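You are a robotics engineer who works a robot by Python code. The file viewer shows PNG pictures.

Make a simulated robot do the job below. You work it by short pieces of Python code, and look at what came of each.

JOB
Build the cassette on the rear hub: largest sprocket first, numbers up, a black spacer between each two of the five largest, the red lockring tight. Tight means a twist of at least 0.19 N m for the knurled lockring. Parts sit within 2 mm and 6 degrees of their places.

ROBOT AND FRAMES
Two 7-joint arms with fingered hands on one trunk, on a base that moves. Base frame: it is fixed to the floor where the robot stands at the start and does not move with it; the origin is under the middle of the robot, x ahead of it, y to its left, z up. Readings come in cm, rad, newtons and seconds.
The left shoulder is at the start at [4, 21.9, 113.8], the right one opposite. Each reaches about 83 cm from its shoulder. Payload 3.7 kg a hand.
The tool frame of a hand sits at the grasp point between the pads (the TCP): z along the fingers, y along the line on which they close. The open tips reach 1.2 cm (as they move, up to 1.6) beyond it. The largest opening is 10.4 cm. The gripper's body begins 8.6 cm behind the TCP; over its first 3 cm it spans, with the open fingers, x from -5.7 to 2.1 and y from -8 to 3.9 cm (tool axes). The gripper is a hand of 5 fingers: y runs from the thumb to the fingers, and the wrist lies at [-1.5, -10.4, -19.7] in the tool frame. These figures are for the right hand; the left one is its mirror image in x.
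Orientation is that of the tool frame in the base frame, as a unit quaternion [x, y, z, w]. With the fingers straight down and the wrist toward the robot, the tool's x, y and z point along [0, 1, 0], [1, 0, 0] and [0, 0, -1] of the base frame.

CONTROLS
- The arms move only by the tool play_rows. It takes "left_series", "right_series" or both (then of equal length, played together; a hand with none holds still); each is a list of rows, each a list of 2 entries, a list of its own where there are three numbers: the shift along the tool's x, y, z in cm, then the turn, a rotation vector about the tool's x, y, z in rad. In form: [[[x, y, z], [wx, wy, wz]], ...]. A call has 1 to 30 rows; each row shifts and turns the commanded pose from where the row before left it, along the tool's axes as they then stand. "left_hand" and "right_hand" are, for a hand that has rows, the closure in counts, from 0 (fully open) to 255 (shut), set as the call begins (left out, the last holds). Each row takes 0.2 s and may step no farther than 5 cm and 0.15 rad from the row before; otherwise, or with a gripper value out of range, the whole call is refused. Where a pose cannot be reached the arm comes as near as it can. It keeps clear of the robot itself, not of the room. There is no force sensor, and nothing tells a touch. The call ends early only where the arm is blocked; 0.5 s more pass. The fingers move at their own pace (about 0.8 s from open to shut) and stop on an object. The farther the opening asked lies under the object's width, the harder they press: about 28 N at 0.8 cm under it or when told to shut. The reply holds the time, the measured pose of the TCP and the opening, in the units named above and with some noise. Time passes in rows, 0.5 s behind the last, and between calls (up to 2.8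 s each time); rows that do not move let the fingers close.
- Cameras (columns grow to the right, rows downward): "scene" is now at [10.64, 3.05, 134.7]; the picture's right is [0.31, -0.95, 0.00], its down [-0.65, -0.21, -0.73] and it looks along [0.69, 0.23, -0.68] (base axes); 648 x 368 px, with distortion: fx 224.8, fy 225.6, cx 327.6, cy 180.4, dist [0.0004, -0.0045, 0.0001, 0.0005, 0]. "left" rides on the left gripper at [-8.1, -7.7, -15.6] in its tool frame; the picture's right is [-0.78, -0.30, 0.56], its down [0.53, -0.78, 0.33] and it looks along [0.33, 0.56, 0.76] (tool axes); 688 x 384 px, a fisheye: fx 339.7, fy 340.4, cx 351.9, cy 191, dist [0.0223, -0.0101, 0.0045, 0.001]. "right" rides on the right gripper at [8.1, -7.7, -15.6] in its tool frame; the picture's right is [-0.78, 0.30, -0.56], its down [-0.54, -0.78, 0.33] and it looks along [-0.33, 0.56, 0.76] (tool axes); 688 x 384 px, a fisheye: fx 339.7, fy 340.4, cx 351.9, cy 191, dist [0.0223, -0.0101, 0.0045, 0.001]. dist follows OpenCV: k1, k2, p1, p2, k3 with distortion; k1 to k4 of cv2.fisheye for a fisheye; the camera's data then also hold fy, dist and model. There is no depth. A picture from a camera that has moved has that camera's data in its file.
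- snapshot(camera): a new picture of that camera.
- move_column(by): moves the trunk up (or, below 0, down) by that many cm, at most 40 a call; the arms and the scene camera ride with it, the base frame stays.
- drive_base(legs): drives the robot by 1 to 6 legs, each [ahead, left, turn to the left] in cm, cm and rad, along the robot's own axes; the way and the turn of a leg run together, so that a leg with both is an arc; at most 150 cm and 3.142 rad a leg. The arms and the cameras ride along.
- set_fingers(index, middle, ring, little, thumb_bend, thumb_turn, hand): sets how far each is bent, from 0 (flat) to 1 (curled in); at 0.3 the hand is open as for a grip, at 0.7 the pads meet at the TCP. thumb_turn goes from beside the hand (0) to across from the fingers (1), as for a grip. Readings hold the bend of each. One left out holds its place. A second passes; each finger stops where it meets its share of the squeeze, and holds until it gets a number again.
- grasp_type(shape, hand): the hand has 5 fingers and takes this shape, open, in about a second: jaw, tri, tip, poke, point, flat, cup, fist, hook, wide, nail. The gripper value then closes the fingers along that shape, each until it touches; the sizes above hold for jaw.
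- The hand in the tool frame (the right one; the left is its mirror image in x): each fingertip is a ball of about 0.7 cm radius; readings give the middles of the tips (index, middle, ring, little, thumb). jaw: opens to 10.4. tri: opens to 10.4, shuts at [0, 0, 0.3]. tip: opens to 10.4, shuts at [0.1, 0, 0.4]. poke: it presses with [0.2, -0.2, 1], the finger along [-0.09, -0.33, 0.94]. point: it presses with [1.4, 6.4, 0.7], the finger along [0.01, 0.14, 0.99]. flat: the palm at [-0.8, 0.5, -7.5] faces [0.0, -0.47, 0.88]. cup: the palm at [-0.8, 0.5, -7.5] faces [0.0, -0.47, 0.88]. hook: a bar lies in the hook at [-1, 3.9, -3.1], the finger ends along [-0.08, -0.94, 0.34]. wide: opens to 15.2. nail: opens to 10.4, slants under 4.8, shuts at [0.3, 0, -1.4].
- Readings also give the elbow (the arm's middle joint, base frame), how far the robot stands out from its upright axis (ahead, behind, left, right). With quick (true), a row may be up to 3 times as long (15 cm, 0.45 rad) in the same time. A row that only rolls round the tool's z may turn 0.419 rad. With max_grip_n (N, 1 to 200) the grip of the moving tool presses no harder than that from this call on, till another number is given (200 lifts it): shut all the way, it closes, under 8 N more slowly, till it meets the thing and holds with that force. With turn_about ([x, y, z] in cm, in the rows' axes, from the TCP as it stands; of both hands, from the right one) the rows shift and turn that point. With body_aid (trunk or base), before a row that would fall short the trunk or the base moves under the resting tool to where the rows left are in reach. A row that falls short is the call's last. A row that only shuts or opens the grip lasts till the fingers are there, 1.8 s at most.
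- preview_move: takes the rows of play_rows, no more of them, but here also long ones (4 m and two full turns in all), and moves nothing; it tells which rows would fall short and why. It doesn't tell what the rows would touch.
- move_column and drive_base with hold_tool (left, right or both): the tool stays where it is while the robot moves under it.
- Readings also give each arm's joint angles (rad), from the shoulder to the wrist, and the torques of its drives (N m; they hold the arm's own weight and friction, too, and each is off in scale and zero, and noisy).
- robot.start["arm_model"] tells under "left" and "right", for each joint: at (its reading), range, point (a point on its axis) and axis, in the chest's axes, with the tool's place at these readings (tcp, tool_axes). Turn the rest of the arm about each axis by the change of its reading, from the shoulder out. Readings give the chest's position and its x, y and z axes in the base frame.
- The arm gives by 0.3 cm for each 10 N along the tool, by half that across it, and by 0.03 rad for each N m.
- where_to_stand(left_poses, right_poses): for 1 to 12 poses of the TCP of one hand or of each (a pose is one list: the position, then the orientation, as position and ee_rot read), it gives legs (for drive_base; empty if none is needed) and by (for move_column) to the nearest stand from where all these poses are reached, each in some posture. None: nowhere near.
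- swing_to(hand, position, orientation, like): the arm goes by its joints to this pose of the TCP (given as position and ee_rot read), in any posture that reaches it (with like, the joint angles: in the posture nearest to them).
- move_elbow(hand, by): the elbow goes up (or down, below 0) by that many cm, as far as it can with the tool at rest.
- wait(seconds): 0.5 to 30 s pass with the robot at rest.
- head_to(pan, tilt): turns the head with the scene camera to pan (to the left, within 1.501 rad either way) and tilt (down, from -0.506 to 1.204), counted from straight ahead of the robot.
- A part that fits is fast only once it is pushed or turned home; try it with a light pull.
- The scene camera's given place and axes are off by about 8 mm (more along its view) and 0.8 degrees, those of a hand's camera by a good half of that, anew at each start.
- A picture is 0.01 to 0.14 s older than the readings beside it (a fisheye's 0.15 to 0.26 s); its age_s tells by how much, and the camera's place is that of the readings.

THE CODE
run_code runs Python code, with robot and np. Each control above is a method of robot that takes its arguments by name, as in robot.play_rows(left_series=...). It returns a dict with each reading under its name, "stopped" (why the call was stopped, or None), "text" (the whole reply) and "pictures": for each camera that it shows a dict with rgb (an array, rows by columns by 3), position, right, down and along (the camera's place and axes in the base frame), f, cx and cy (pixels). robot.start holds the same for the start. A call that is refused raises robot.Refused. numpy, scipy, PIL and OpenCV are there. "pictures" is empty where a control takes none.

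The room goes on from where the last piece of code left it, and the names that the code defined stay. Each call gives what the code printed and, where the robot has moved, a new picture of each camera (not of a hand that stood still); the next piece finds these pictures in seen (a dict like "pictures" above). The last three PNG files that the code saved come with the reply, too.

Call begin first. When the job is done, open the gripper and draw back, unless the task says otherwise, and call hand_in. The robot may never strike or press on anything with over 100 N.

Request:
begin()

```text
The code runs in /workdir/runs/start0.
clock: 0.0
left_position: [31.92, 33.35, 123.56]
left_ee_rot: [0.707, 0.707, 0.0, 0.001]
left_width: 10.37
left_shape: jaw
left_bend: [0.3, 0.3, 0.3, 0.3, 0.3, 0.97]
left_fingertips: [[-0.59, 5.79, 0.3], [1.12, 5.87, 0.4], [2.77, 6.0, -0.05], [4.28, 5.68, -1.92], [0.05, -5.91, 0.18]]
left_joint angles: [0.3, 2.026, 0.541, 1.991, 2.023, -1.532, 0.613]
left_joint torques: [3.32, 9.87, 4.27, -4.29, -0.44, 0.63, -0.02]
left_elbow: [1.34, 49.94, 128.46]
right_position: [35.58, 5.46, 124.23]
right_ee_rot: [0.707, 0.707, 0.001, 0.001]
right_width: 10.37
right_shape: jaw
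right_bend: [0.3, 0.3, 0.3, 0.3, 0.3, 0.97]
right_fingertips: [[0.59, 5.73, 0.29], [-1.12, 5.82, 0.4], [-2.77, 5.94, 0.0], [-4.3, 5.74, -1.93], [0.03, -5.98, 0.23]]
right_joint angles: [2.644, 0.157, -1.703, 1.623, -1.152, 1.492, -1.719]
right_joint torques: [8.14, 4.19, 2.41, -5.45, -0.76, -0.09, 0.0]
right_elbow: [19.35, -25.11, 141.67]
trunk travel left (down, up): [-37.5, 9.6]
robot x, y, heading: [0.09, -0.11, -0.002]
stands out: [43.2, 36.0, 58.0, 30.4]
chest position: [-0.05, 0.13, 113.7]
chest axes: [[1.0, 0.0, -0.0003], [0.0, 1.0, -0.0018], [0.0003, 0.0018, 1.0]]
head pan, tilt: [0.314, 0.75]
at 0 s; pictures: scene, right, left
```

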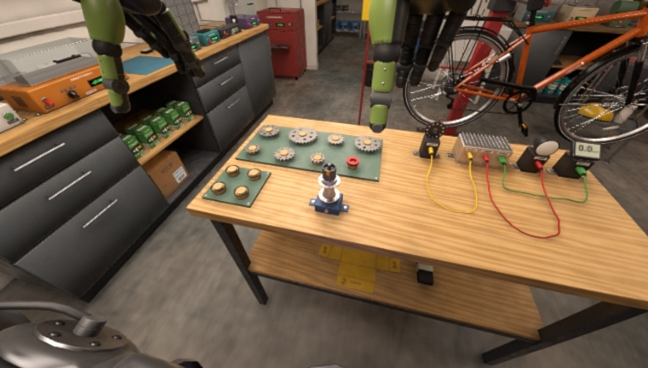

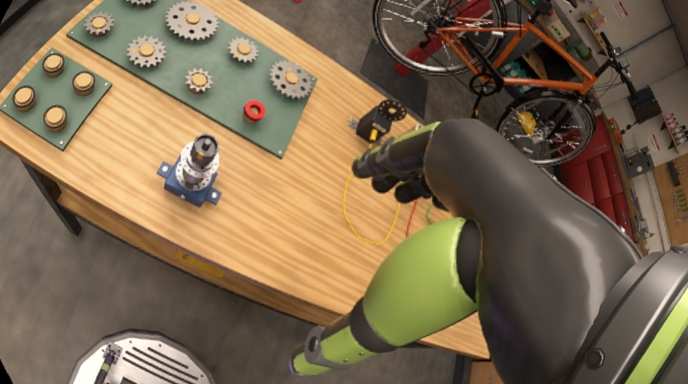

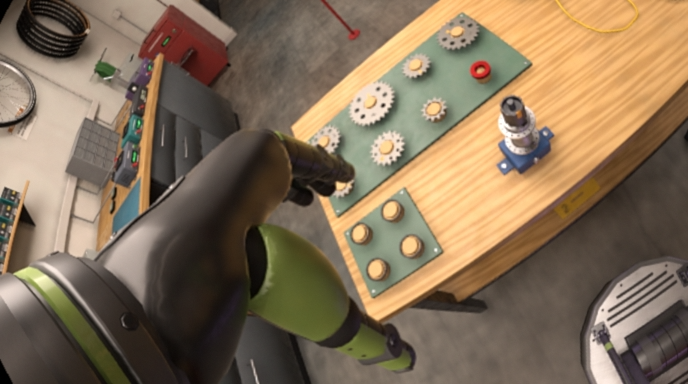

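```python
import cv2, json
from PIL import Image
s=robot.start
print(s.keys())
for k,v in s['pictures'].items():
    print(k,{a:(b if a!='rgb' else b.shape) for a,b in v.items()})
print(s['arm_model'])
print([m for m in dir(robot) if not m.startswith('_')])
def up(img,box,f,name):
    x0,y0,x1,y1=box
    c=cv2.resize(img[y0:y1,x0:x1],None,fx=f,fy=f,interpolation=cv2.INTER_CUBIC)
    Image.fromarray(c).save(name)
up(s['pictures']['scene']['rgb'],(180,100,420,240),5,'a.png')
up(s['pictures']['right']['rgb'],(0,0,340,230),4,'b.png')
up(s['pictures']['left']['rgb'],(290,0,590,320),4,'c.png')
```

```text
dict_keys(['stopped', 'text', 'clock', 'left_position', 'left_ee_rot', 'left_width', 'left_shape', 'left_bend', 'left_fingertips', 'left_joint angles', 'left_joint torques', 'left_elbow', 'right_position', 'right_ee_rot', 'right_width', 'right_shape', 'right_bend', 'right_fingertips', 'right_joint angles', 'right_joint torques', 'right_elbow', 'trunk travel left (down, up)', 'robot x, y, heading', 'stands out', 'chest position', 'chest axes', 'head pan, tilt', 'pictures', 'arm_model'])
scene {'position': array([ 10.64,   3.05, 134.7 ]), 'right': array([ 0.3097, -0.9508,  0.0017]), 'down': array([-0.649 , -0.2127, -0.7304]), 'along': array([ 0.6949,  0.2252, -0.683 ]), 'f': 224.8, 'cx': 327.6, 'cy': 180.4, 'fy': 225.6, 'dist': array([ 0.0004, -0.0045,  0.0001,  0.0005,  0.    ]), 'model': 'radial', 'age_s': 0.095, 'rgb': (368, 648, 3)}
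right {'position': array([ 27.97,  13.65, 139.9 ]), 'right': array([ 0.2959, -0.7762,  0.5568]), 'down': array([-0.7772, -0.5346, -0.3322]), 'along': array([ 0.5554, -0.3345, -0.7613]), 'f': 339.7, 'cx': 351.9, 'cy': 191.0, 'fy': 340.4, 'dist': array([ 0.0223, -0.0101,  0.0045,  0.001 ]), 'model': 'fisheye', 'age_s': 0.206, 'rgb': (384, 688, 3)}
left {'position': array([ 24.13,  25.32, 139.13]), 'right': array([-0.2959, -0.7771, -0.5555]), 'down': array([-0.7773,  0.5339, -0.3328]), 'along': array([ 0.5551,  0.3333, -0.762 ]), 'f': 339.7, 'cx': 351.9, 'cy': 191.0, 'fy': 340.4, 'dist': array([ 0.0223, -0.0101,  0.0045,  0.001 ]), 'model': 'fisheye', 'age_s': 0.171, 'rgb': (384, 688, 3)}
{'left': {'at': [0.2995, 2.02668, 0.54018, 1.99194, 2.02231, -1.5324, 0.61209], 'range': [[-1.15192, 2.96706], [-0.40143, 2.56563], [-2.56563, 2.56563], [0.03491, 2.51327], [-2.86234, 2.86234], [-2.00713, 2.00713], [-3.00197, 3.00197]], 'point': [[3.97, 14.85, 0.09], [3.97, 21.7, 0.1], [2.73, 30.24, 4.12], [1.21, 49.71, 14.88], [7.87, 45.77, 20.54], [21.34, 34.33, 29.71], [24.65, 34.34, 25.32]], 'axis': [[0.0, -1.0, -0.0018], [0.9554, -0.0005, 0.2953], [0.13, -0.8971, -0.4222], [0.7188, 0.3786, -0.5831], [-0.6764, 0.5746, -0.4607], [-0.4581, -0.8181, -0.3477], [-0.6023, -0.002, 0.7983]], 'slides': [False, False, False, False, False, False, False], 'tcp': [31.8, 32.88, 9.99], 'tool_axes': [[-0.0007, 1.0, 0.002], [1.0, 0.0007, 0.0006], [0.0006, 0.002, -1.0]]}, 'right': {'at': [2.64348, 0.15743, -1.70396, 1.62333, -1.15157, 1.49208, -1.71845], 'range': [[-1.15192, 2.96706], [-0.40143, 2.56563], [-2.56563, 2.56563], [0.03491, 2.51327], [-2.86234, 2.86234], [-2.00713, 2.00713], [-3.00197, 3.00197]], 'point': [[3.97, -15.27, 0.03], [3.97, -22.12, 0.02], [8.46, -23.63, 8.27], [19.31, -25.19, 27.68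], [21.83, -16.17, 29.7], [25.13, 3.46, 30.28], [28.43, 3.47, 25.89]], 'axis': [[0.0, -1.0, -0.0018], [0.8786, 0.0009, -0.4775], [0.4716, -0.1583, 0.8675], [-0.8609, 0.1302, 0.4918], [0.1657, 0.9857, 0.0292], [-0.7898, 0.1504, -0.5946], [0.6017, 0.0022, -0.7987]], 'slides': [False, False, False, False, False, False, False], 'tcp': [35.57, 5.02, 10.56], 'tool_axes': [[0.0013, 1.0, 0.0038], [1.0, -0.0013, -0.0001], [-0.0001, 0.0038, -1.0]]}}
['Refused', 'start']
at 0 s; pictures: a.png, b.png, c.png
```

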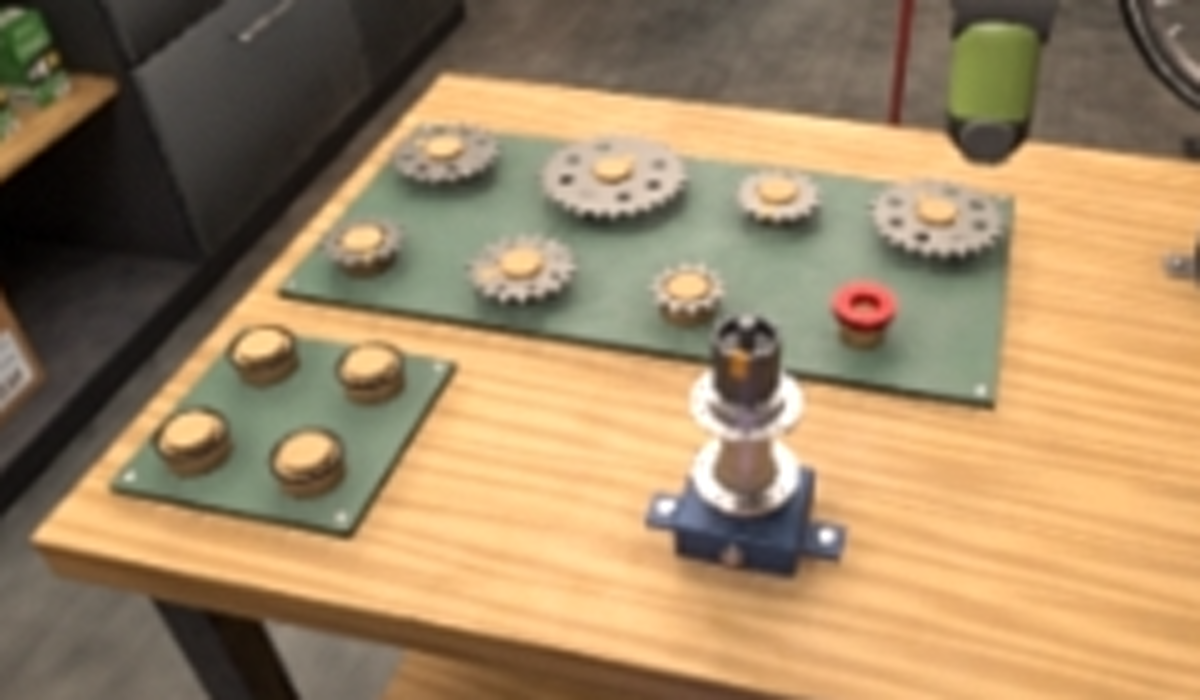

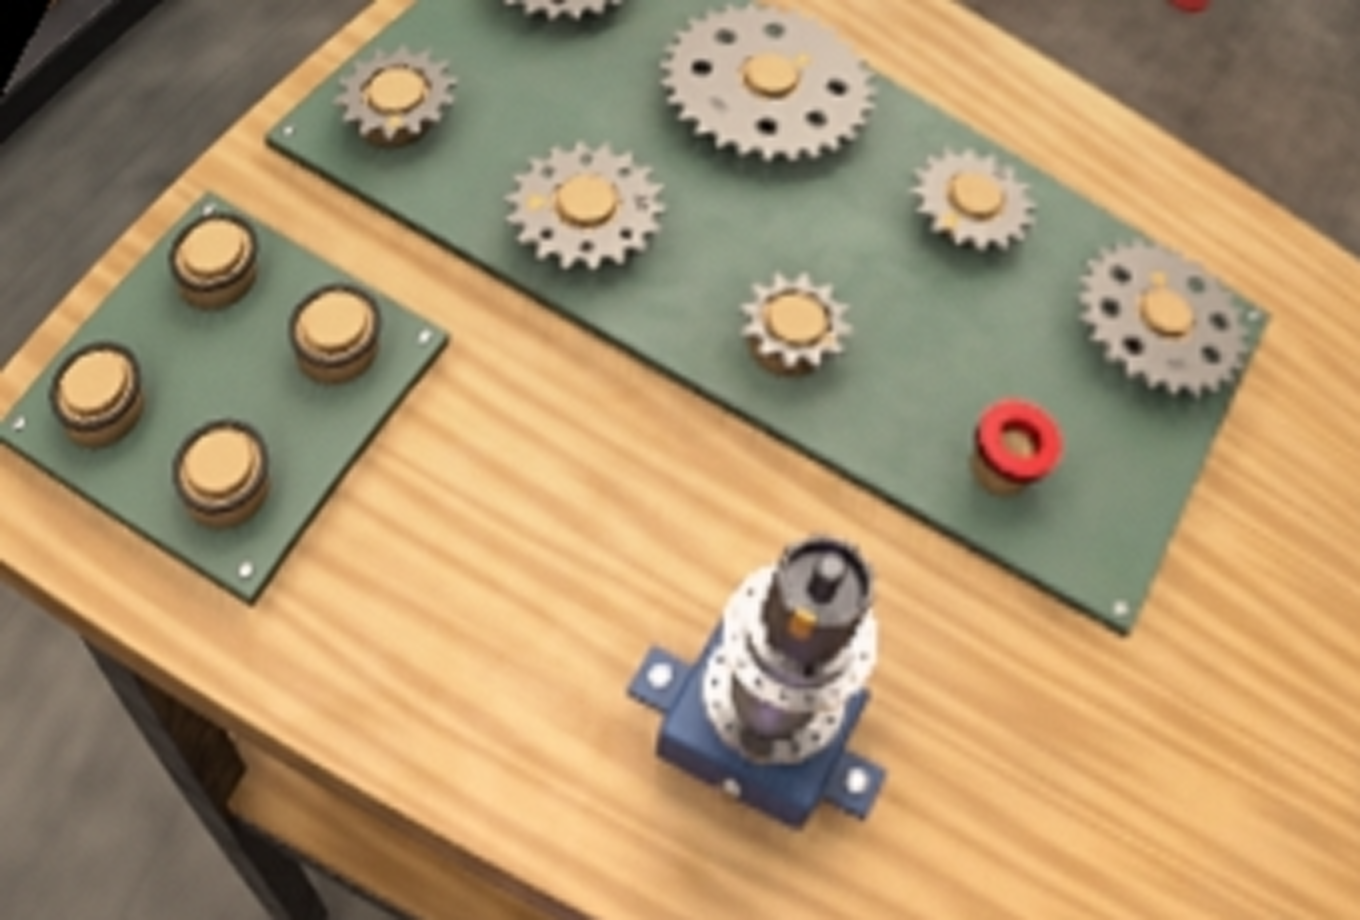

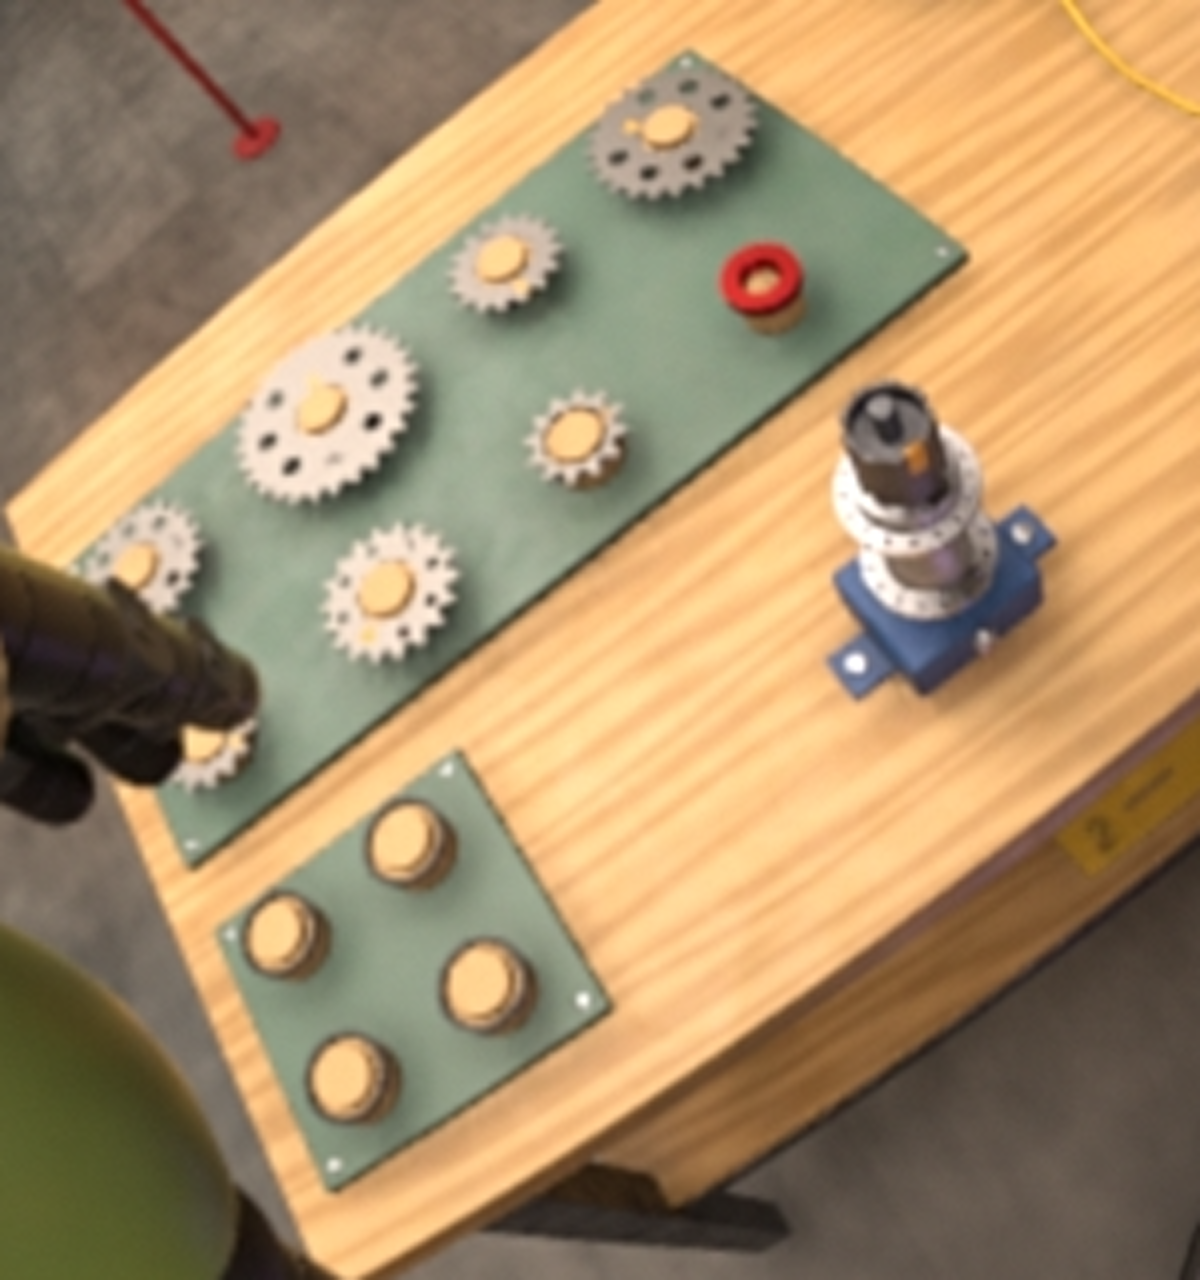

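```python
import time
lib = r'''
import numpy as np, cv2
from PIL import Image
from scipy.spatial.transform import Rotation as R
from scipy.optimize import least_squares
np.set_printoptions(precision=3,suppress=True,linewidth=160)
def camR(p): 
    M=np.array([p['right'],p['down'],p['along']],float).T
    u,_,vt=np.linalg.svd(M); return u@vt
def proj_c(p,X):
    X=np.atleast_2d(X); d=p['dist']
    if p['model']=='fisheye':
        r=np.hypot(X[:,0],X[:,1]); th=np.arctan2(r,X[:,2])
        td=th*(1+d[0]*th**2+d[1]*th**4+d[2]*th**6+d[3]*th**8)
        s=td/np.maximum(r,1e-9); x=X[:,0]*s; y=X[:,1]*s
    else:
        x0=X[:,0]/X[:,2]; y0=X[:,1]/X[:,2]; r2=x0**2+y0**2
        k=1+d[0]*r2+d[1]*r2**2+d[4]*r2**3
        x=x0*k+2*d[2]*x0*y0+d[3]*(r2+2*x0**2); y=y0*k+d[2]*(r2+2*y0**2)+2*d[3]*x0*y0
    return np.stack([p['f']*x+p['cx'],p['fy']*y+p['cy']],1)
def proj(p,P):
    P=np.atleast_2d(np.array(P,float))
    return proj_c(p,(P-p['position'])@camR(p))
def ray_c(p,uv):
    uv=np.atleast_2d(np.array(uv,float)); d=p['dist']
    x=(uv[:,0]-p['cx'])/p['f']; y=(uv[:,1]-p['cy'])/p['fy']
    if p['model']=='fisheye':
        td=np.hypot(x,y); th=td.copy()
        for _ in range(12): th=td/(1+d[0]*th**2+d[1]*th**4+d[2]*th**6+d[3]*th**8)
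        s=np.sin(th)/np.maximum(td,1e-9)
        return np.stack([x*s,y*s,np.cos(th)],1)
    K=np.array([[p['f'],0,p['cx']],[0,p['fy'],p['cy']],[0,0,1]])
    n=cv2.undistortPoints(uv[:,None,:],K,np.array(d))[:,0]
    v=np.c_[n,np.ones(len(n))]; return v/np.linalg.norm(v,axis=1,keepdims=True)
def ray(p,uv): return ray_c(p,uv)@camR(p).T
def onz(p,uv,z):
    d=ray(p,uv); return p['position']+d*((z-p['position'][2])/d[:,2])[:,None]
def tri(obs):
    A=np.zeros((3,3)); b=np.zeros(3)
    for p,uv in obs:
        d=ray(p,uv)[0]; M=np.eye(3)-np.outer(d,d); A+=M; b+=M@p['position']
    X=np.linalg.solve(A,b)
    return X,[np.round(proj(p,X)[0]-uv,1) for p,uv in obs]
def up(img,box,f,name):
    x0,y0,x1,y1=box
    c=cv2.resize(img[y0:y1,x0:x1],None,fx=f,fy=f,interpolation=cv2.INTER_CUBIC)
    if name: Image.fromarray(c).save(name)
    return c
def ortho(p,c,half,n=600,grid=None):
    # top view on plane z=c[2]; picture up = +x, picture left = +y
    t=(np.arange(n)+.5)/n*2*half-half
    V,U=np.meshgrid(t,t,indexing='ij')
    P=np.stack([c[0]-V,c[1]-U,np.full_like(U,c[2])],-1).reshape(-1,3)
    uv=proj(p,P).reshape(n,n,2).astype(np.float32)
    im=cv2.remap(p['rgb'],uv[...,0],uv[...,1],cv2.INTER_CUBIC)
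    return im
def save(im,name): Image.fromarray(np.ascontiguousarray(im)).save(name)
'''
open('lib.py','w').write(lib); exec(lib)
P=robot.start['pictures']
def rr(x,y): return np.array([(x+.5)/4-.5,(y+.5)/4-.5])
def ll(x,y): return np.array([290+(x+.5)/4-.5,(y+.5)/4-.5])
def ss(x,y): return np.array([180+(x+.5)/5-.5,100+(y+.5)/5-.5])
pts={'big':((771,74),(320,407),(613,168)),'2nd':((1166,312),(668,127),(936,208)),'m18':((587,200),(387,588),(521,263)),
'15':((976,193),(503,258),(776,190)),'11':((797,318),(575,434),(688,286)),'13':((397,89),None,(362,240)),'21':(None,(135,566),(444,146)),
'lock':((1020,438),(762,277),(864,302)),'axle':((828,567),(880,407),None),
'sp1':((213,246),(277,933),(262,346)),'sp2':((335,319),(400,840),(371,363)),'sp3':((95,380),(343,1077),(192,431)),'sp4':((220,458),(479,985),(307,454)),
'screw':((1120,608),(942,252),(980,390)),'screw2':((245,570),(583,1000),(341,517)),'bolt1':((660,676),(855,663),(665,509)),'bolt2':((857,780),(1021,532),(826,537))}
est={}
for k,(a,b,c) in pts.items():
    o=[]
    if a:o.append((P['right'],rr(*a)))
    if b:o.append((P['left'],ll(*b)))
    if c:o.append((P['scene'],ss(*c)))
    X,e=tri(o); est[k]=X; print(k,X,e)
```

```text
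big [76.483 35.754 90.555] [array([5.6, 4.2]), array([-1.6, -1. ]), array([-3.7, -0.1])]
2nd [79.487 12.022 89.705] [array([5.4, 4.3]), array([-2.5, -1.6]), array([-3.7,  0.8])]
m18 [64.003 37.067 90.347] [array([5.8, 4.2]), array([-1.6, -0.9]), array([-3.8, -0.3])]
15 [78.105 23.522 90.015] [array([5.5, 4.8]), array([-2.4, -1.1]), array([-3.5,  0.2])]
11 [65.66  25.809 89.742] [array([6. , 4.4]), array([-2. , -1.1]), array([-3.8,  0.1])]
13 [63.852 49.342 89.747] [array([5.8, 2.4]), array([-3.8, -0.5])]
21 [76.58  49.004 89.506] [array([-0.1, -2.4]), array([-1.1,  0.9])]
lock [66.874 14.218 90.129] [array([5.7, 4.6]), array([-2.6, -1.8]), array([-3.8,  0.6])]
axle [ 47.568  17.374 104.341] [array([-0.9,  2.7]), array([-2.1, -1.8])]
sp1 [51.414 48.398 90.463] [array([6. , 4.1]), array([-1.2, -0.6]), array([-4.2, -0.8])]
sp2 [52.392 41.55  89.98 ] [array([6.4, 3.9]), array([-1.2, -1. ]), array([-4.4, -0.5])]
sp3 [43.938 47.837 90.291] [array([6.4, 3.6]), array([-0.9, -0.6]), array([-4.7, -0.8])]
sp4 [44.833 41.054 89.639] [array([6.6, 4.1]), array([-1.4, -0.9]), array([-4.6, -0.6])]
screw [64.619  5.863 86.811] [array([5.4, 4. ]), array([-2.5, -1.6]), array([-3.7,  0.7])]
screw2 [42.527 37.778 87.918] [array([6.7, 3.2]), array([-1.1, -0.4]), array([-4.4, -0.4])]
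bolt1 [49.382 21.262 86.765] [array([6.5, 3.4]), array([-1.6, -0.9]), array([-4. ,  0.2])]
bolt2 [50.384 12.053 86.437] [array([6.1, 3.6]), array([-2. , -1.5]), array([-4. ,  0.6])]
at 0 s; pictures: none, as the robot has not moved
```

```python
rs=[robot.wait(seconds=0.5) for i in range(8)]
for k in ['left_position','left_ee_rot','right_position','right_ee_rot','left_joint angles','chest position','robot x, y, heading','left_fingertips','left_joint torques','left_width']:
    a=np.array([r[k] for r in rs]); print(k,a.mean(0).ravel(),'sd',a.std(0).ravel().round(4))
print(rs[-1]['left_ee_rot'], rs[-1]['left_position'], rs[-1]['clock'])
print(rs[-1]['text'])
r=robot.snapshot(camera='left'); print(r.keys()); print(r['text'])
print({a:(b if a!='rgb' else b.shape) for a,b in r['pictures']['left'].items()})
```

```text
left_position [ 31.889  33.36  123.55 ] sd [0.003 0.    0.   ]
left_ee_rot [ 0.707  0.707 -0.001  0.001] sd [0. 0. 0. 0.]
right_position [ 35.545   5.46  124.26 ] sd [0.005 0.    0.005]
right_ee_rot [0.707 0.707 0.    0.001] sd [0. 0. 0. 0.]
left_joint angles [ 0.3    2.026  0.539  1.991  2.023 -1.534  0.613] sd [0. 0. 0. 0. 0. 0. 0.]
chest position [ -0.05   0.13 113.7 ] sd [0. 0. 0.]
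robot x, y, heading [ 0.09  -0.11  -0.002] sd [0. 0. 0.]
left_fingertips [-0.59  5.79  0.3   1.12  5.87  0.4   2.77  6.   -0.05  4.28  5.68 -1.92  0.05 -5.91  0.18] sd [0. 0. 0. 0. 0. 0. 0. 0. 0. 0. 0. 0. 0. 0. 0.]
left_joint torques [ 3.341  9.735  4.223 -4.264 -0.438  0.632 -0.02 ] sd [0.083 0.132 0.016 0.03  0.004 0.007 0.005]
left_width [10.37] sd [0.]
[0.707, 0.707, -0.001, 0.001] [31.89, 33.36, 123.55] 4.1
clock: 4.1
left_position: [31.89, 33.36, 123.55]
left_ee_rot: [0.707, 0.707, -0.001, 0.001]
left_width: 10.37
left_shape: jaw
left_bend: [0.3, 0.3, 0.3, 0.3, 0.3, 0.97]
left_fingertips: [[-0.59, 5.79, 0.3], [1.12, 5.87, 0.4], [2.77, 6.0, -0.05], [4.28, 5.68, -1.92], [0.05, -5.91, 0.18]]
left_joint angles: [0.3, 2.026, 0.539, 1.991, 2.023, -1.534, 0.613]
left_joint torques: [3.33, 9.72, 4.23, -4.24, -0.43, 0.63, -0.02]
left_elbow: [1.04, 49.88, 128.36]
right_position: [35.55, 5.46, 124.26]
right_ee_rot: [0.707, 0.707, 0.0, 0.001]
right_width: 10.37
right_shape: jaw
right_bend: [0.3, 0.3, 0.3, 0.3, 0.3, 0.97]
right_fingertips: [[0.59, 5.73, 0.29], [-1.12, 5.82, 0.4], [-2.77, 5.94, 0.0], [-4.3, 5.74, -1.93], [0.03, -5.98, 0.23]]
right_joint angles: [2.644, 0.157, -1.703, 1.621, -1.15, 1.494, -1.719]
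right_joint torques: [8.24, 4.27, 2.5, -5.52, -0.74, -0.08, 0.02]
right_elbow: [19.3, -24.74, 141.46]
trunk travel left (down, up): [-37.5, 9.6]
robot x, y, heading: [0.09, -0.11, -0.002]
stands out: [43.2, 36.0, 58.0, 30.3]
chest position: [-0.05, 0.13, 113.7]
chest axes: [[1.0, 0.0, -0.0003], [0.0, 1.0, -0.0018], [0.0003, 0.0018, 1.0]]
head pan, tilt: [0.314, 0.75]
dict_keys(['stopped', 'text', 'taken', 'pictures'])
taken
{'position': array([ 24.1 ,  25.34, 139.14]), 'right': array([-0.296, -0.778, -0.555]), 'down': array([-0.777,  0.533, -0.333]), 'along': array([ 0.555,  0.333, -0.762]), 'f': 339.7, 'cx': 351.9, 'cy': 191.0, 'fy': 340.4, 'dist': array([ 0.022, -0.01 ,  0.004,  0.001]), 'model': 'fisheye', 'age_s': 0.17, 'rgb': (384, 688, 3)}
at 4 s; pictures: scene
```

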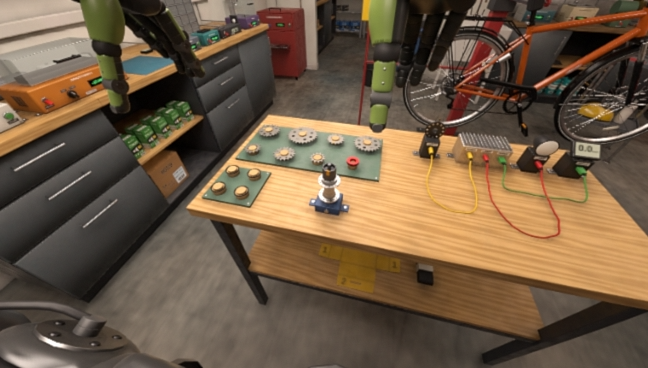

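```python
lib2 = r'''
AM=robot.start['arm_model']
def rotv(v): return R.from_rotvec(v).as_matrix()
def fk_chest(h,q):
    m=AM[h]; Rm=np.eye(3); t=np.zeros(3); el=None
    for i in range(7):
        a=np.array(m['axis'][i]); a/=np.linalg.norm(a); p=np.array(m['point'][i])
        if i==3: el=Rm@p+t
        Ri=rotv(a*(q[i]-m['at'][i]))
        t=t+Rm@(p-Ri@p); Rm=Rm@Ri
    T0=np.array(m['tool_axes']).T
    return Rm@np.array(m['tcp'])+t, Rm@T0, el
def chest(r): return np.array(r['chest position']), np.array(r['chest axes']).T
def fk(h,q,ch):
    p,Rm,el=fk_chest(h,q); return ch[0]+ch[1]@p, ch[1]@Rm, ch[0]+ch[1]@el
def ik(h,p,Rm,ch,q0,margin=0.05,w=0.02):
    lo=np.array(AM[h]['range'])[:,0]+margin; hi=np.array(AM[h]['range'])[:,1]-margin
    q0=np.clip(q0,lo+1e-4,hi-1e-4)
    def f(q):
        a,b,_=fk(h,q,ch)
        return np.r_[a-p,20*R.from_matrix(Rm.T@b).as_rotvec(),w*(q-q0)]
    s=least_squares(f,q0,bounds=(lo,hi),max_nfev=60)
    return s.x,np.linalg.norm(s.fun[:6])
RD=np.array([[0,1,0],[1,0,0],[0,0,-1.]]).T
def Rz(a): return rotv([0,0,a])
def down(yaw_deg): return Rz(np.radians(yaw_deg))@RD
def pose(r,h): return np.array(r[h+'_position'],float), R.from_quat(r[h+'_ee_rot']).as_matrix()
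def yaw_of(Rm): return np.degrees(np.arctan2(Rm[1,1],Rm[0,1]))
def mkrows(p0,R0,p1,R1,step=3.0,astep=0.12,n=None):
    rv=R.from_matrix(R0.T@R1).as_rotvec()
    if n is None: n=max(1,int(np.ceil(max(np.linalg.norm(p1-p0)/step,np.linalg.norm(rv)/astep)-1e-9)))
    rows=[]; Rc=R0.copy()
    for i in range(n):
        rows.append([list(map(float,Rc.T@(p1-p0)/n)),list(map(float,rv/n))]); Rc=Rc@rotv(rv/n)
    return rows
'''
open('lib2.py','w').write(lib2); exec(lib2)
last=rs[-1]
for h in ['left','right']:
    print(fk(h,last[h+'_joint angles'],chest(last)), pose(last,h))
sc=robot.start['pictures']['scene']
print('table corners',onz(sc,[[187,208],[268,114],[647,302],[590,160]],86.3))
print('leg foot',onz(sc,[[263,303],[487,361]],0))
print('shelf',onz(sc,[[250,270],[537,340]],25))
rp=robot.start['pictures']['right']
print('base',onz(rp,[[140,331],[190,348],[100,342],[215,383],[72,383]],20))
print(tri([(rp,np.array([78,236.])),(sc,np.array([263,304.]))]))
```

```text
(array([ 31.734,  33.062, 123.602]), array([[-0.003,  1.   , -0.002],
       [ 1.   ,  0.003, -0.002],
       [-0.002, -0.002, -1.   ]]), array([  1.164,  49.878, 128.469])) (array([ 31.89,  33.36, 123.55]), array([[ 0.   ,  1.   ,  0.   ],
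       [ 1.   ,  0.   , -0.003],
       [-0.003,  0.   , -1.   ]]))
(array([ 35.492,   5.179, 124.307]), array([[ 0.002,  1.   , -0.001],
       [ 1.   , -0.002,  0.002],
       [ 0.002, -0.001, -1.   ]]), array([ 19.253, -24.996, 141.43 ])) (array([ 35.55,   5.46, 124.26]), array([[ 0.   ,  1.   ,  0.001],
       [ 1.   ,  0.   , -0.001],
       [-0.001,  0.001, -1.   ]]))
table corners [[ 37.009  52.778  86.3  ]
 [ 93.707  58.859  86.3  ]
 [ 45.794 -53.893  86.3  ]
 [ 98.706 -65.676  86.3  ]]
leg foot [[ 42.155  50.801   0.   ]
 [ 52.396 -63.038   0.   ]]
shelf [[ 47.813  55.902  25.   ]
 [ 58.375 -71.59   25.   ]]
base [[ 22.613  12.621  20.   ]
 [ 25.432  -4.659  20.   ]
 [ 12.632  22.752  20.   ]
 [ 17.927 -17.18   20.   ]
 [ -4.406  25.59   20.   ]]
(array([39.663, 48.724,  7.283]), [array([2.1, 0.2]), array([-1.6,  0.2])])
at 4 s; pictures: none, as the robot has not moved
```

```python
rng=np.random.default_rng(0)
def reach(h,p,Rm,ch,q0s):
    for q0 in q0s:
        q,e=ik(h,np.array(p,float),Rm,ch,np.array(q0),margin=0.08,w=0.002)
        if e<0.05: return q
    return None
seeds=[last['left_joint angles'],[0.8,0.8,0,1.2,1.5,-1,0],[1.2,1.0,-1,1.2,-1,1,0]]
t=time.time()
for base in [(0,0,113.7),(8,8,113.7),(8,8,121)]:
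    ch=(np.array(base,float),np.eye(3)); print(base)
    for k,p in [('hub',(47.5,17.4,101)),('big',(76.5,35.8,90)),('2nd',(79.5,12,90)),('21',(76.6,49,90)),('sp3',(44,47.8,90))]:
        s='';qp=None
        for yaw in range(-180,180,20):
            q=reach('left',p,down(yaw),ch,([qp] if qp is not None else [])+seeds)
            s+='#' if q is not None else '.'
            if q is not None: qp=q
        print('  %4s'%k,s[:9],s[9:],round(time.time()-t))
```

```text
(0, 0, 113.7)
   hub ######### ######### 4
   big ......... ......... 11
   2nd ......... ......... 18
    21 ......... ......... 23
   sp3 ######### ######### 26
(8, 8, 113.7)
   hub ######### ######### 29
   big .......## ####..... 35
   2nd ........# ##....... 43
    21 ........# ####..... 49
   sp3 ######### ######### 53
(8, 8, 121)
   hub ######### ######### 56
   big .......## ####..... 61
   2nd ........# #........ 69
    21 ......... ####..... 75
   sp3 ######### ######### 81
at 4 s; pictures: none, as the robot has not moved
```

```python
lib3 = r'''
import pickle
S={'last':None}
def note(r):
    if 'left_position' in r: S['last']=r
    if r.get('stopped'): print('STOPPED:',r['stopped'])
    return r
def cur(h): return pose(S['last'],h)
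def play(h,rows,grip=None,**kw):
    a={h+'_series':rows}
    if grip is not None: a[h+'_hand']=int(grip)
    a.update(kw)
    return note(robot.play_rows(**a))
ZR=[[0.,0.,0.],[0.,0.,0.]]
def perr(h,p,Rm):
    a,b=cur(h); return a-p, R.from_matrix(b@Rm.T).as_rotvec()
def goto(h,p=None,Rm=None,step=3.0,astep=0.12,fix=0,grip=None,verbose=True,**kw):
    p0,R0=cur(h)
    p=p0 if p is None else np.array(p,float); Rm=R0 if Rm is None else Rm
    rows=mkrows(p0,R0,p,Rm,step,astep)
    for i in range(0,len(rows),30):
        r=play(h,rows[i:i+30],grip,**kw)
        if r['stopped']: break
    for _ in range(fix):
        if r['stopped']: break
        e,w=perr(h,p,Rm)
        if np.linalg.norm(e)<0.025 and np.linalg.norm(w)<0.003: break
        p0,R0=cur(h); r=play(h,mkrows(p0,R0,p,Rm,step,astep))
    e,w=perr(h,p,Rm)
    if verbose: print(h,'at',cur(h)[0],'err',e,w,'q',np.array(r[h+'_joint angles']),'w',r[h+'_width'])
    return r
def prev(h,p,Rm):
    p0,R0=cur(h); r=robot.preview_move(**{h+'_series':mkrows(p0,R0,np.array(p,float),Rm,5,0.15)[:30]}); return r['text']
SHOTS=[]
def snap(c,tag=''):
    p=robot.snapshot(camera=c)['pictures'][c]; p['cam']=c; p['tag']=tag
    p['read']={k:v for k,v in S['last'].items() if k not in('pictures','text')}
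    SHOTS.append(p); p['id']=len(SHOTS)-1
    return p
'''
open('lib3.py','w').write(lib3); exec(lib3)
note(robot.wait(seconds=0.5))
print(prev('right',(32,-18,118),down(0)))
r=goto('right',(32,-18,118),down(0))
print(r['text'])
a=snap('right')
r=goto('right',(30,-18,116),down(35))
b=snap('right')
save(np.vstack([a['rgb'],b['rgb']]),'a.png')
```

```text
every row is in reach
right fingertips at the last pose, as now bent (base frame): [[37.8, -17.5, 117.6], [37.9, -19.2, 117.5], [37.9, -20.9, 117.9], [37.7, -22.4, 119.8], [26.1, -18.1, 117.8]]
right at [ 31.74 -18.06 117.82] err [-0.26 -0.06 -0.18] [ 0.    -0.003  0.   ] q [ 2.62   0.979 -1.693  2.269 -1.262  1.593 -1.861] w 10.37
clock: 7.4
left_position: [31.77, 33.36, 123.57]
left_ee_rot: [0.707, 0.707, 0.0, 0.001]
left_width: 10.37
left_shape: jaw
left_bend: [0.3, 0.3, 0.3, 0.3, 0.3, 0.97]
left_fingertips: [[-0.59, 5.79, 0.3], [1.12, 5.87, 0.4], [2.77, 6.0, -0.05], [4.28, 5.68, -1.92], [0.05, -5.91, 0.18]]
left_joint angles: [0.302, 2.021, 0.538, 1.993, 2.019, -1.534, 0.611]
left_joint torques: [3.33, 10.09, 4.23, -4.29, -0.46, 0.63, -0.02]
left_elbow: [1.58, 49.91, 128.37]
right_position: [31.74, -18.06, 117.82]
right_ee_rot: [0.707, 0.707, 0.001, 0.001]
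right_width: 10.37
right_shape: jaw
right_bend: [0.3, 0.3, 0.3, 0.3, 0.3, 0.97]
right_fingertips: [[0.59, 5.73, 0.29], [-1.12, 5.82, 0.4], [-2.77, 5.94, 0.0], [-4.3, 5.74, -1.93], [0.03, -5.98, 0.23]]
right_joint angles: [2.62, 0.979, -1.693, 2.269, -1.262, 1.593, -1.861]
right_joint torques: [6.08, -4.74, 3.31, -5.13, -0.64, -0.11, -0.05]
right_elbow: [13.79, -47.07, 130.49]
right joints allow a turn about the tool's z of: [4.538, -0.873]
trunk travel left (down, up): [-37.5, 9.6]
robot x, y, heading: [0.09, -0.11, -0.002]
stands out: [39.4, 36.0, 57.8, 53.5]
chest position: [0.1, 0.15, 113.75]
chest axes: [[1.0, 0.0, 0.0], [0.0, 1.0, -0.0004], [0.0, 0.0004, 1.0]]
head pan, tilt: [0.314, 0.75]
right at [ 30.12 -17.95 116.07] err [0.12 0.05 0.07] [ 0.002  0.004 -0.   ] q [ 2.471  1.185 -1.607  2.286 -1.124  1.382 -2.536] w 10.37
at 9 s; pictures: scene, right, a.png
```

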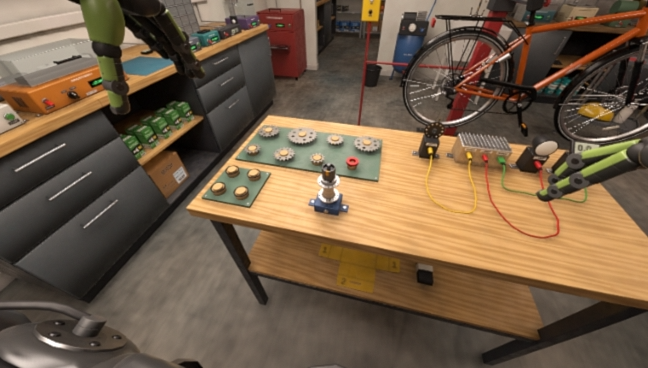

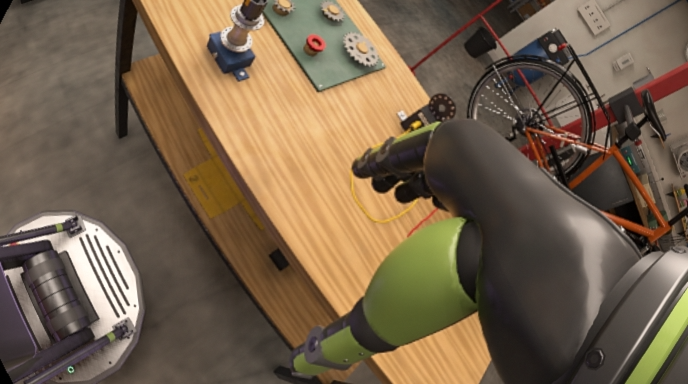

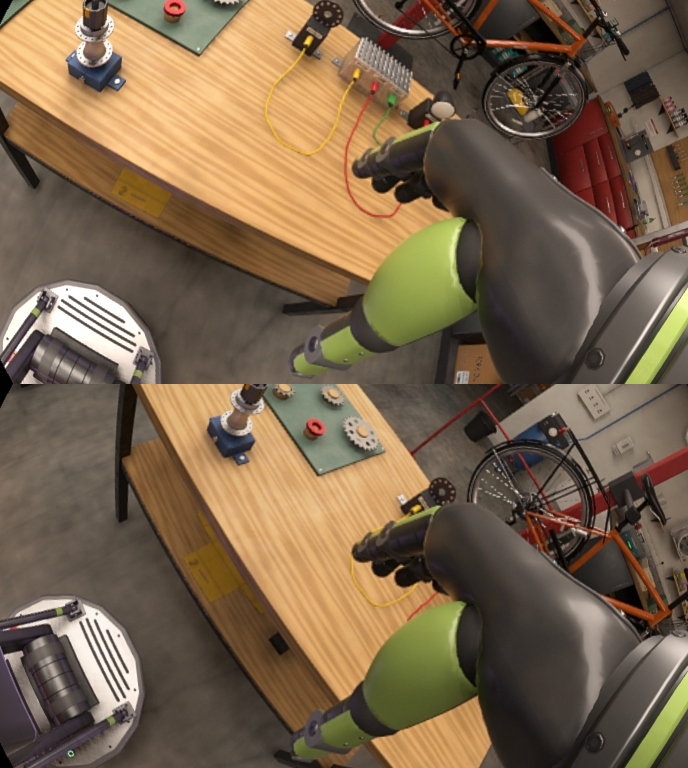

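```python
rp=robot.start['pictures']['right']; lp=robot.start['pictures']['left']
print('shelf corner',tri([(b,np.array([122,459-384.])),(a,np.array([3,135.])),(sc,np.array([249,270.]))]))
for z in (15,20,25,30,35):
    print(z,'shelf',onz(b,[[165,548-384],[220,641-384],[280,725-384]],z)[:,:2].ravel(),'base',onz(b,[[143,290],[130,250],[100,222]],z)[:,:2].ravel(), 'base a',onz(a,[[100,285],[135,310],[155,350]],z)[:,:2].ravel())
print('table edge',onz(b,[[160,55],[230,178],[310,290]],86.3))
print(robot.where_to_stand(left_poses=[[79.5,12,90,*R.from_matrix(down(40)).as_quat()],[76.5,49,90,*R.from_matrix(down(-40)).as_quat()],[47.5,17,105,*R.from_matrix(down(0)).as_quat()]])['text'])
```

```text
shelf corner (array([35.718, 39.857, 58.421]), [array([ 7.1, -4.9]), array([-2.6,  6.5]), array([-0.4,  2. ])])
15 shelf [ 46.919  28.946  51.473  -9.381  55.954 -45.505] base [22.353 -8.153 23.91   5.259 17.835 17.672] base a [ 24.78    7.425  23.886  -6.435  15.467 -17.812]
20 shelf [ 45.742  27.034  50.102  -9.653  54.391 -44.233] base [22.227 -8.479 23.718  4.36  17.902 16.242] base a [ 24.746   6.692  23.89   -6.584  15.825 -17.48 ]
25 shelf [ 44.566  25.122  48.731  -9.926  52.828 -42.96 ] base [22.101 -8.804 23.525  3.461 17.969 14.813] base a [ 24.712   5.959  23.893  -6.732  16.184 -17.148]
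30 shelf [ 43.389  23.21   47.359 -10.199  51.265 -41.688] base [21.975 -9.129 23.333  2.562 18.037 13.383] base a [ 24.678   5.226  23.897  -6.88   16.543 -16.817]
35 shelf [ 42.212  21.298  45.988 -10.472  49.702 -40.416] base [21.849 -9.455 23.14   1.663 18.104 11.953] base a [ 24.644   4.492  23.9    -7.029  16.902 -16.485]
table edge [[ 35.29   20.533  86.3  ]
 [ 38.422  -3.523  86.3  ]
 [ 41.7   -23.507  86.3  ]]
legs: [[22.5, 7.5, 0.0], [0.0, 0.0, -0.262]]
by: -10.0
at 9 s; pictures: scene
```

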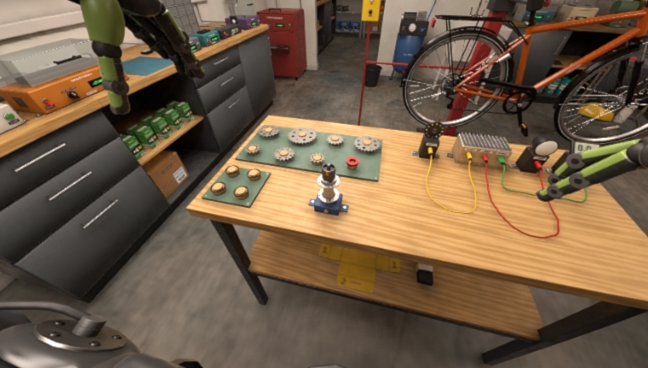

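```python
print('cabinet',onz(sc,[[85,298],[200,190]],0))
r=note(robot.drive_base(legs=[[12,8,0]])); print(r['text'])
r=note(robot.head_to(pan=0.45,tilt=0.8))
```

```text
cabinet [[ 12.569 147.967   0.   ]
 [103.181 145.554   0.   ]]
clock: 10.8
left_position: [43.71, 41.68, 123.45]
left_ee_rot: [0.706, 0.709, -0.002, 0.001]
left_width: 10.37
left_shape: jaw
left_bend: [0.3, 0.3, 0.3, 0.3, 0.3, 0.97]
left_fingertips: [[-0.59, 5.79, 0.3], [1.12, 5.87, 0.4], [2.77, 6.0, -0.05], [4.28, 5.68, -1.92], [0.05, -5.91, 0.18]]
left_joint angles: [0.302, 2.019, 0.536, 1.995, 2.019, -1.534, 0.613]
left_joint torques: [3.35, 9.55, 4.37, -4.16, -0.35, 0.61, -0.03]
left_elbow: [12.91, 58.29, 128.1]
right_position: [42.37, -9.78, 116.06]
right_ee_rot: [0.462, 0.887, -0.001, -0.003]
right_width: 10.35
right_shape: jaw
right_bend: [0.3, 0.3, 0.3, 0.3, 0.3, 0.97]
right_fingertips: [[0.59, 5.73, 0.29], [-1.12, 5.82, 0.4], [-2.77, 5.94, 0.0], [-4.3, 5.74, -1.93], [0.03, -5.98, 0.23]]
right_joint angles: [2.471, 1.185, -1.609, 2.285, -1.126, 1.382, -2.536]
right_joint torques: [5.76, -5.07, 3.44, -4.43, -0.37, -0.51, -0.01]
right_elbow: [24.68, -42.43, 124.93]
trunk travel left (down, up): [-37.6, 9.5]
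robot x, y, heading: [11.79, 8.01, 0.003]
stands out: [39.5, 35.9, 57.9, 56.8]
chest position: [12.04, 8.33, 113.81]
chest axes: [[1.0, 0.0038, -0.001], [-0.0038, 1.0, -0.001], [0.001, 0.001, 1.0]]
head pan, tilt: [0.314, 0.75]
at 12 s; pictures: scene, right, left
```

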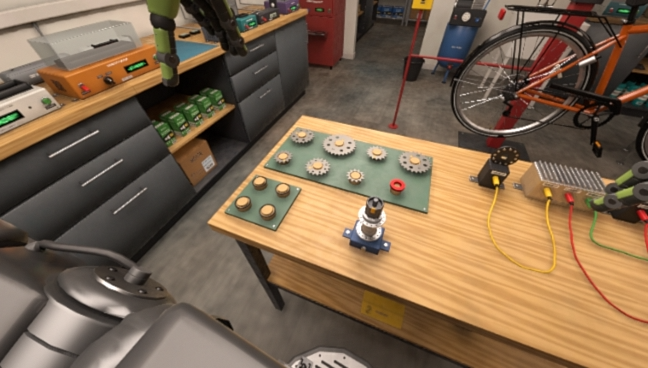

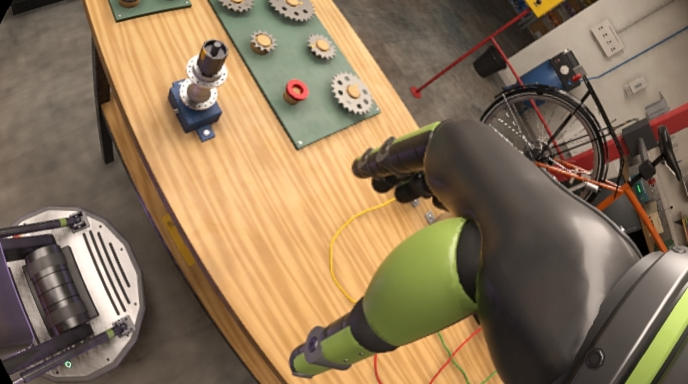

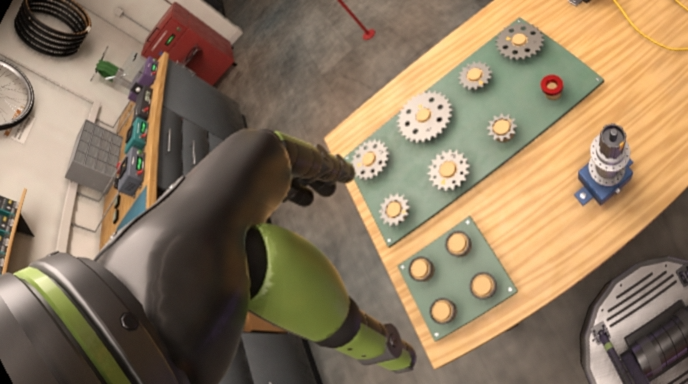

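```python
def tilt(yaw,ax=0,ay=0): return down(yaw)@rotv(np.radians([ax,ay,0]))
L1=[]
poses=[((52,45,112),tilt(0)),((58,50,104),tilt(0)),((68,52,100),tilt(0)),((72,44,99),tilt(0)),((72,34,100),tilt(-10)),((72,24,100),tilt(-20))]
for p,Rm in poses:
    t=prev('left',p,Rm)
    if not t.startswith('every row'): print(p,t); continue
    goto('left',p,Rm); robot.wait(seconds=0.5); L1.append(snap('left','cal'))
def sheet(ps,name,cols=2):
    ims=[p['rgb'] for p in ps]
    while len(ims)%cols: ims.append(np.zeros_like(ims[0]))
    save(np.vstack([np.hstack(ims[i:i+cols]) for i in range(0,len(ims),cols)]),name)
sheet(L1,'a.png')
```

```text
left at [ 52.06  44.99 112.15] err [ 0.06 -0.01  0.15] [-0.001  0.001  0.003] q [ 0.08   1.881  0.36   2.033  1.714 -1.255  0.581] w 10.37
left at [ 57.97  49.88 104.05] err [-0.03 -0.12  0.05] [-0.001 -0.004 -0.006] q [-0.199  1.864  0.304  1.873  1.607 -0.976  0.449] w 10.37
left at [ 68.34  51.9  100.09] err [ 0.34 -0.1   0.09] [0.001 0.004 0.   ] q [-0.745  2.142  0.513  1.447  1.878 -0.702  0.246] w 10.37
left at [71.97 43.96 98.75] err [-0.03 -0.04 -0.25] [0.001 0.004 0.003] q [-0.848  2.356  0.534  1.45   1.843 -0.613  0.492] w 10.37
left at [ 71.64  34.08 100.14] err [-0.36  0.08  0.14] [-0.    -0.006  0.   ] q [-0.874  2.449  0.66   1.543  1.792 -0.625  0.545] w 10.37
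left at [72.12 24.34 99.98] err [ 0.12  0.34 -0.02] [0.005 0.003 0.004] q [-1.021  2.566  0.892  1.506  1.738 -0.696  0.539] w 10.37
at 24 s; pictures: scene, left, a.png
```

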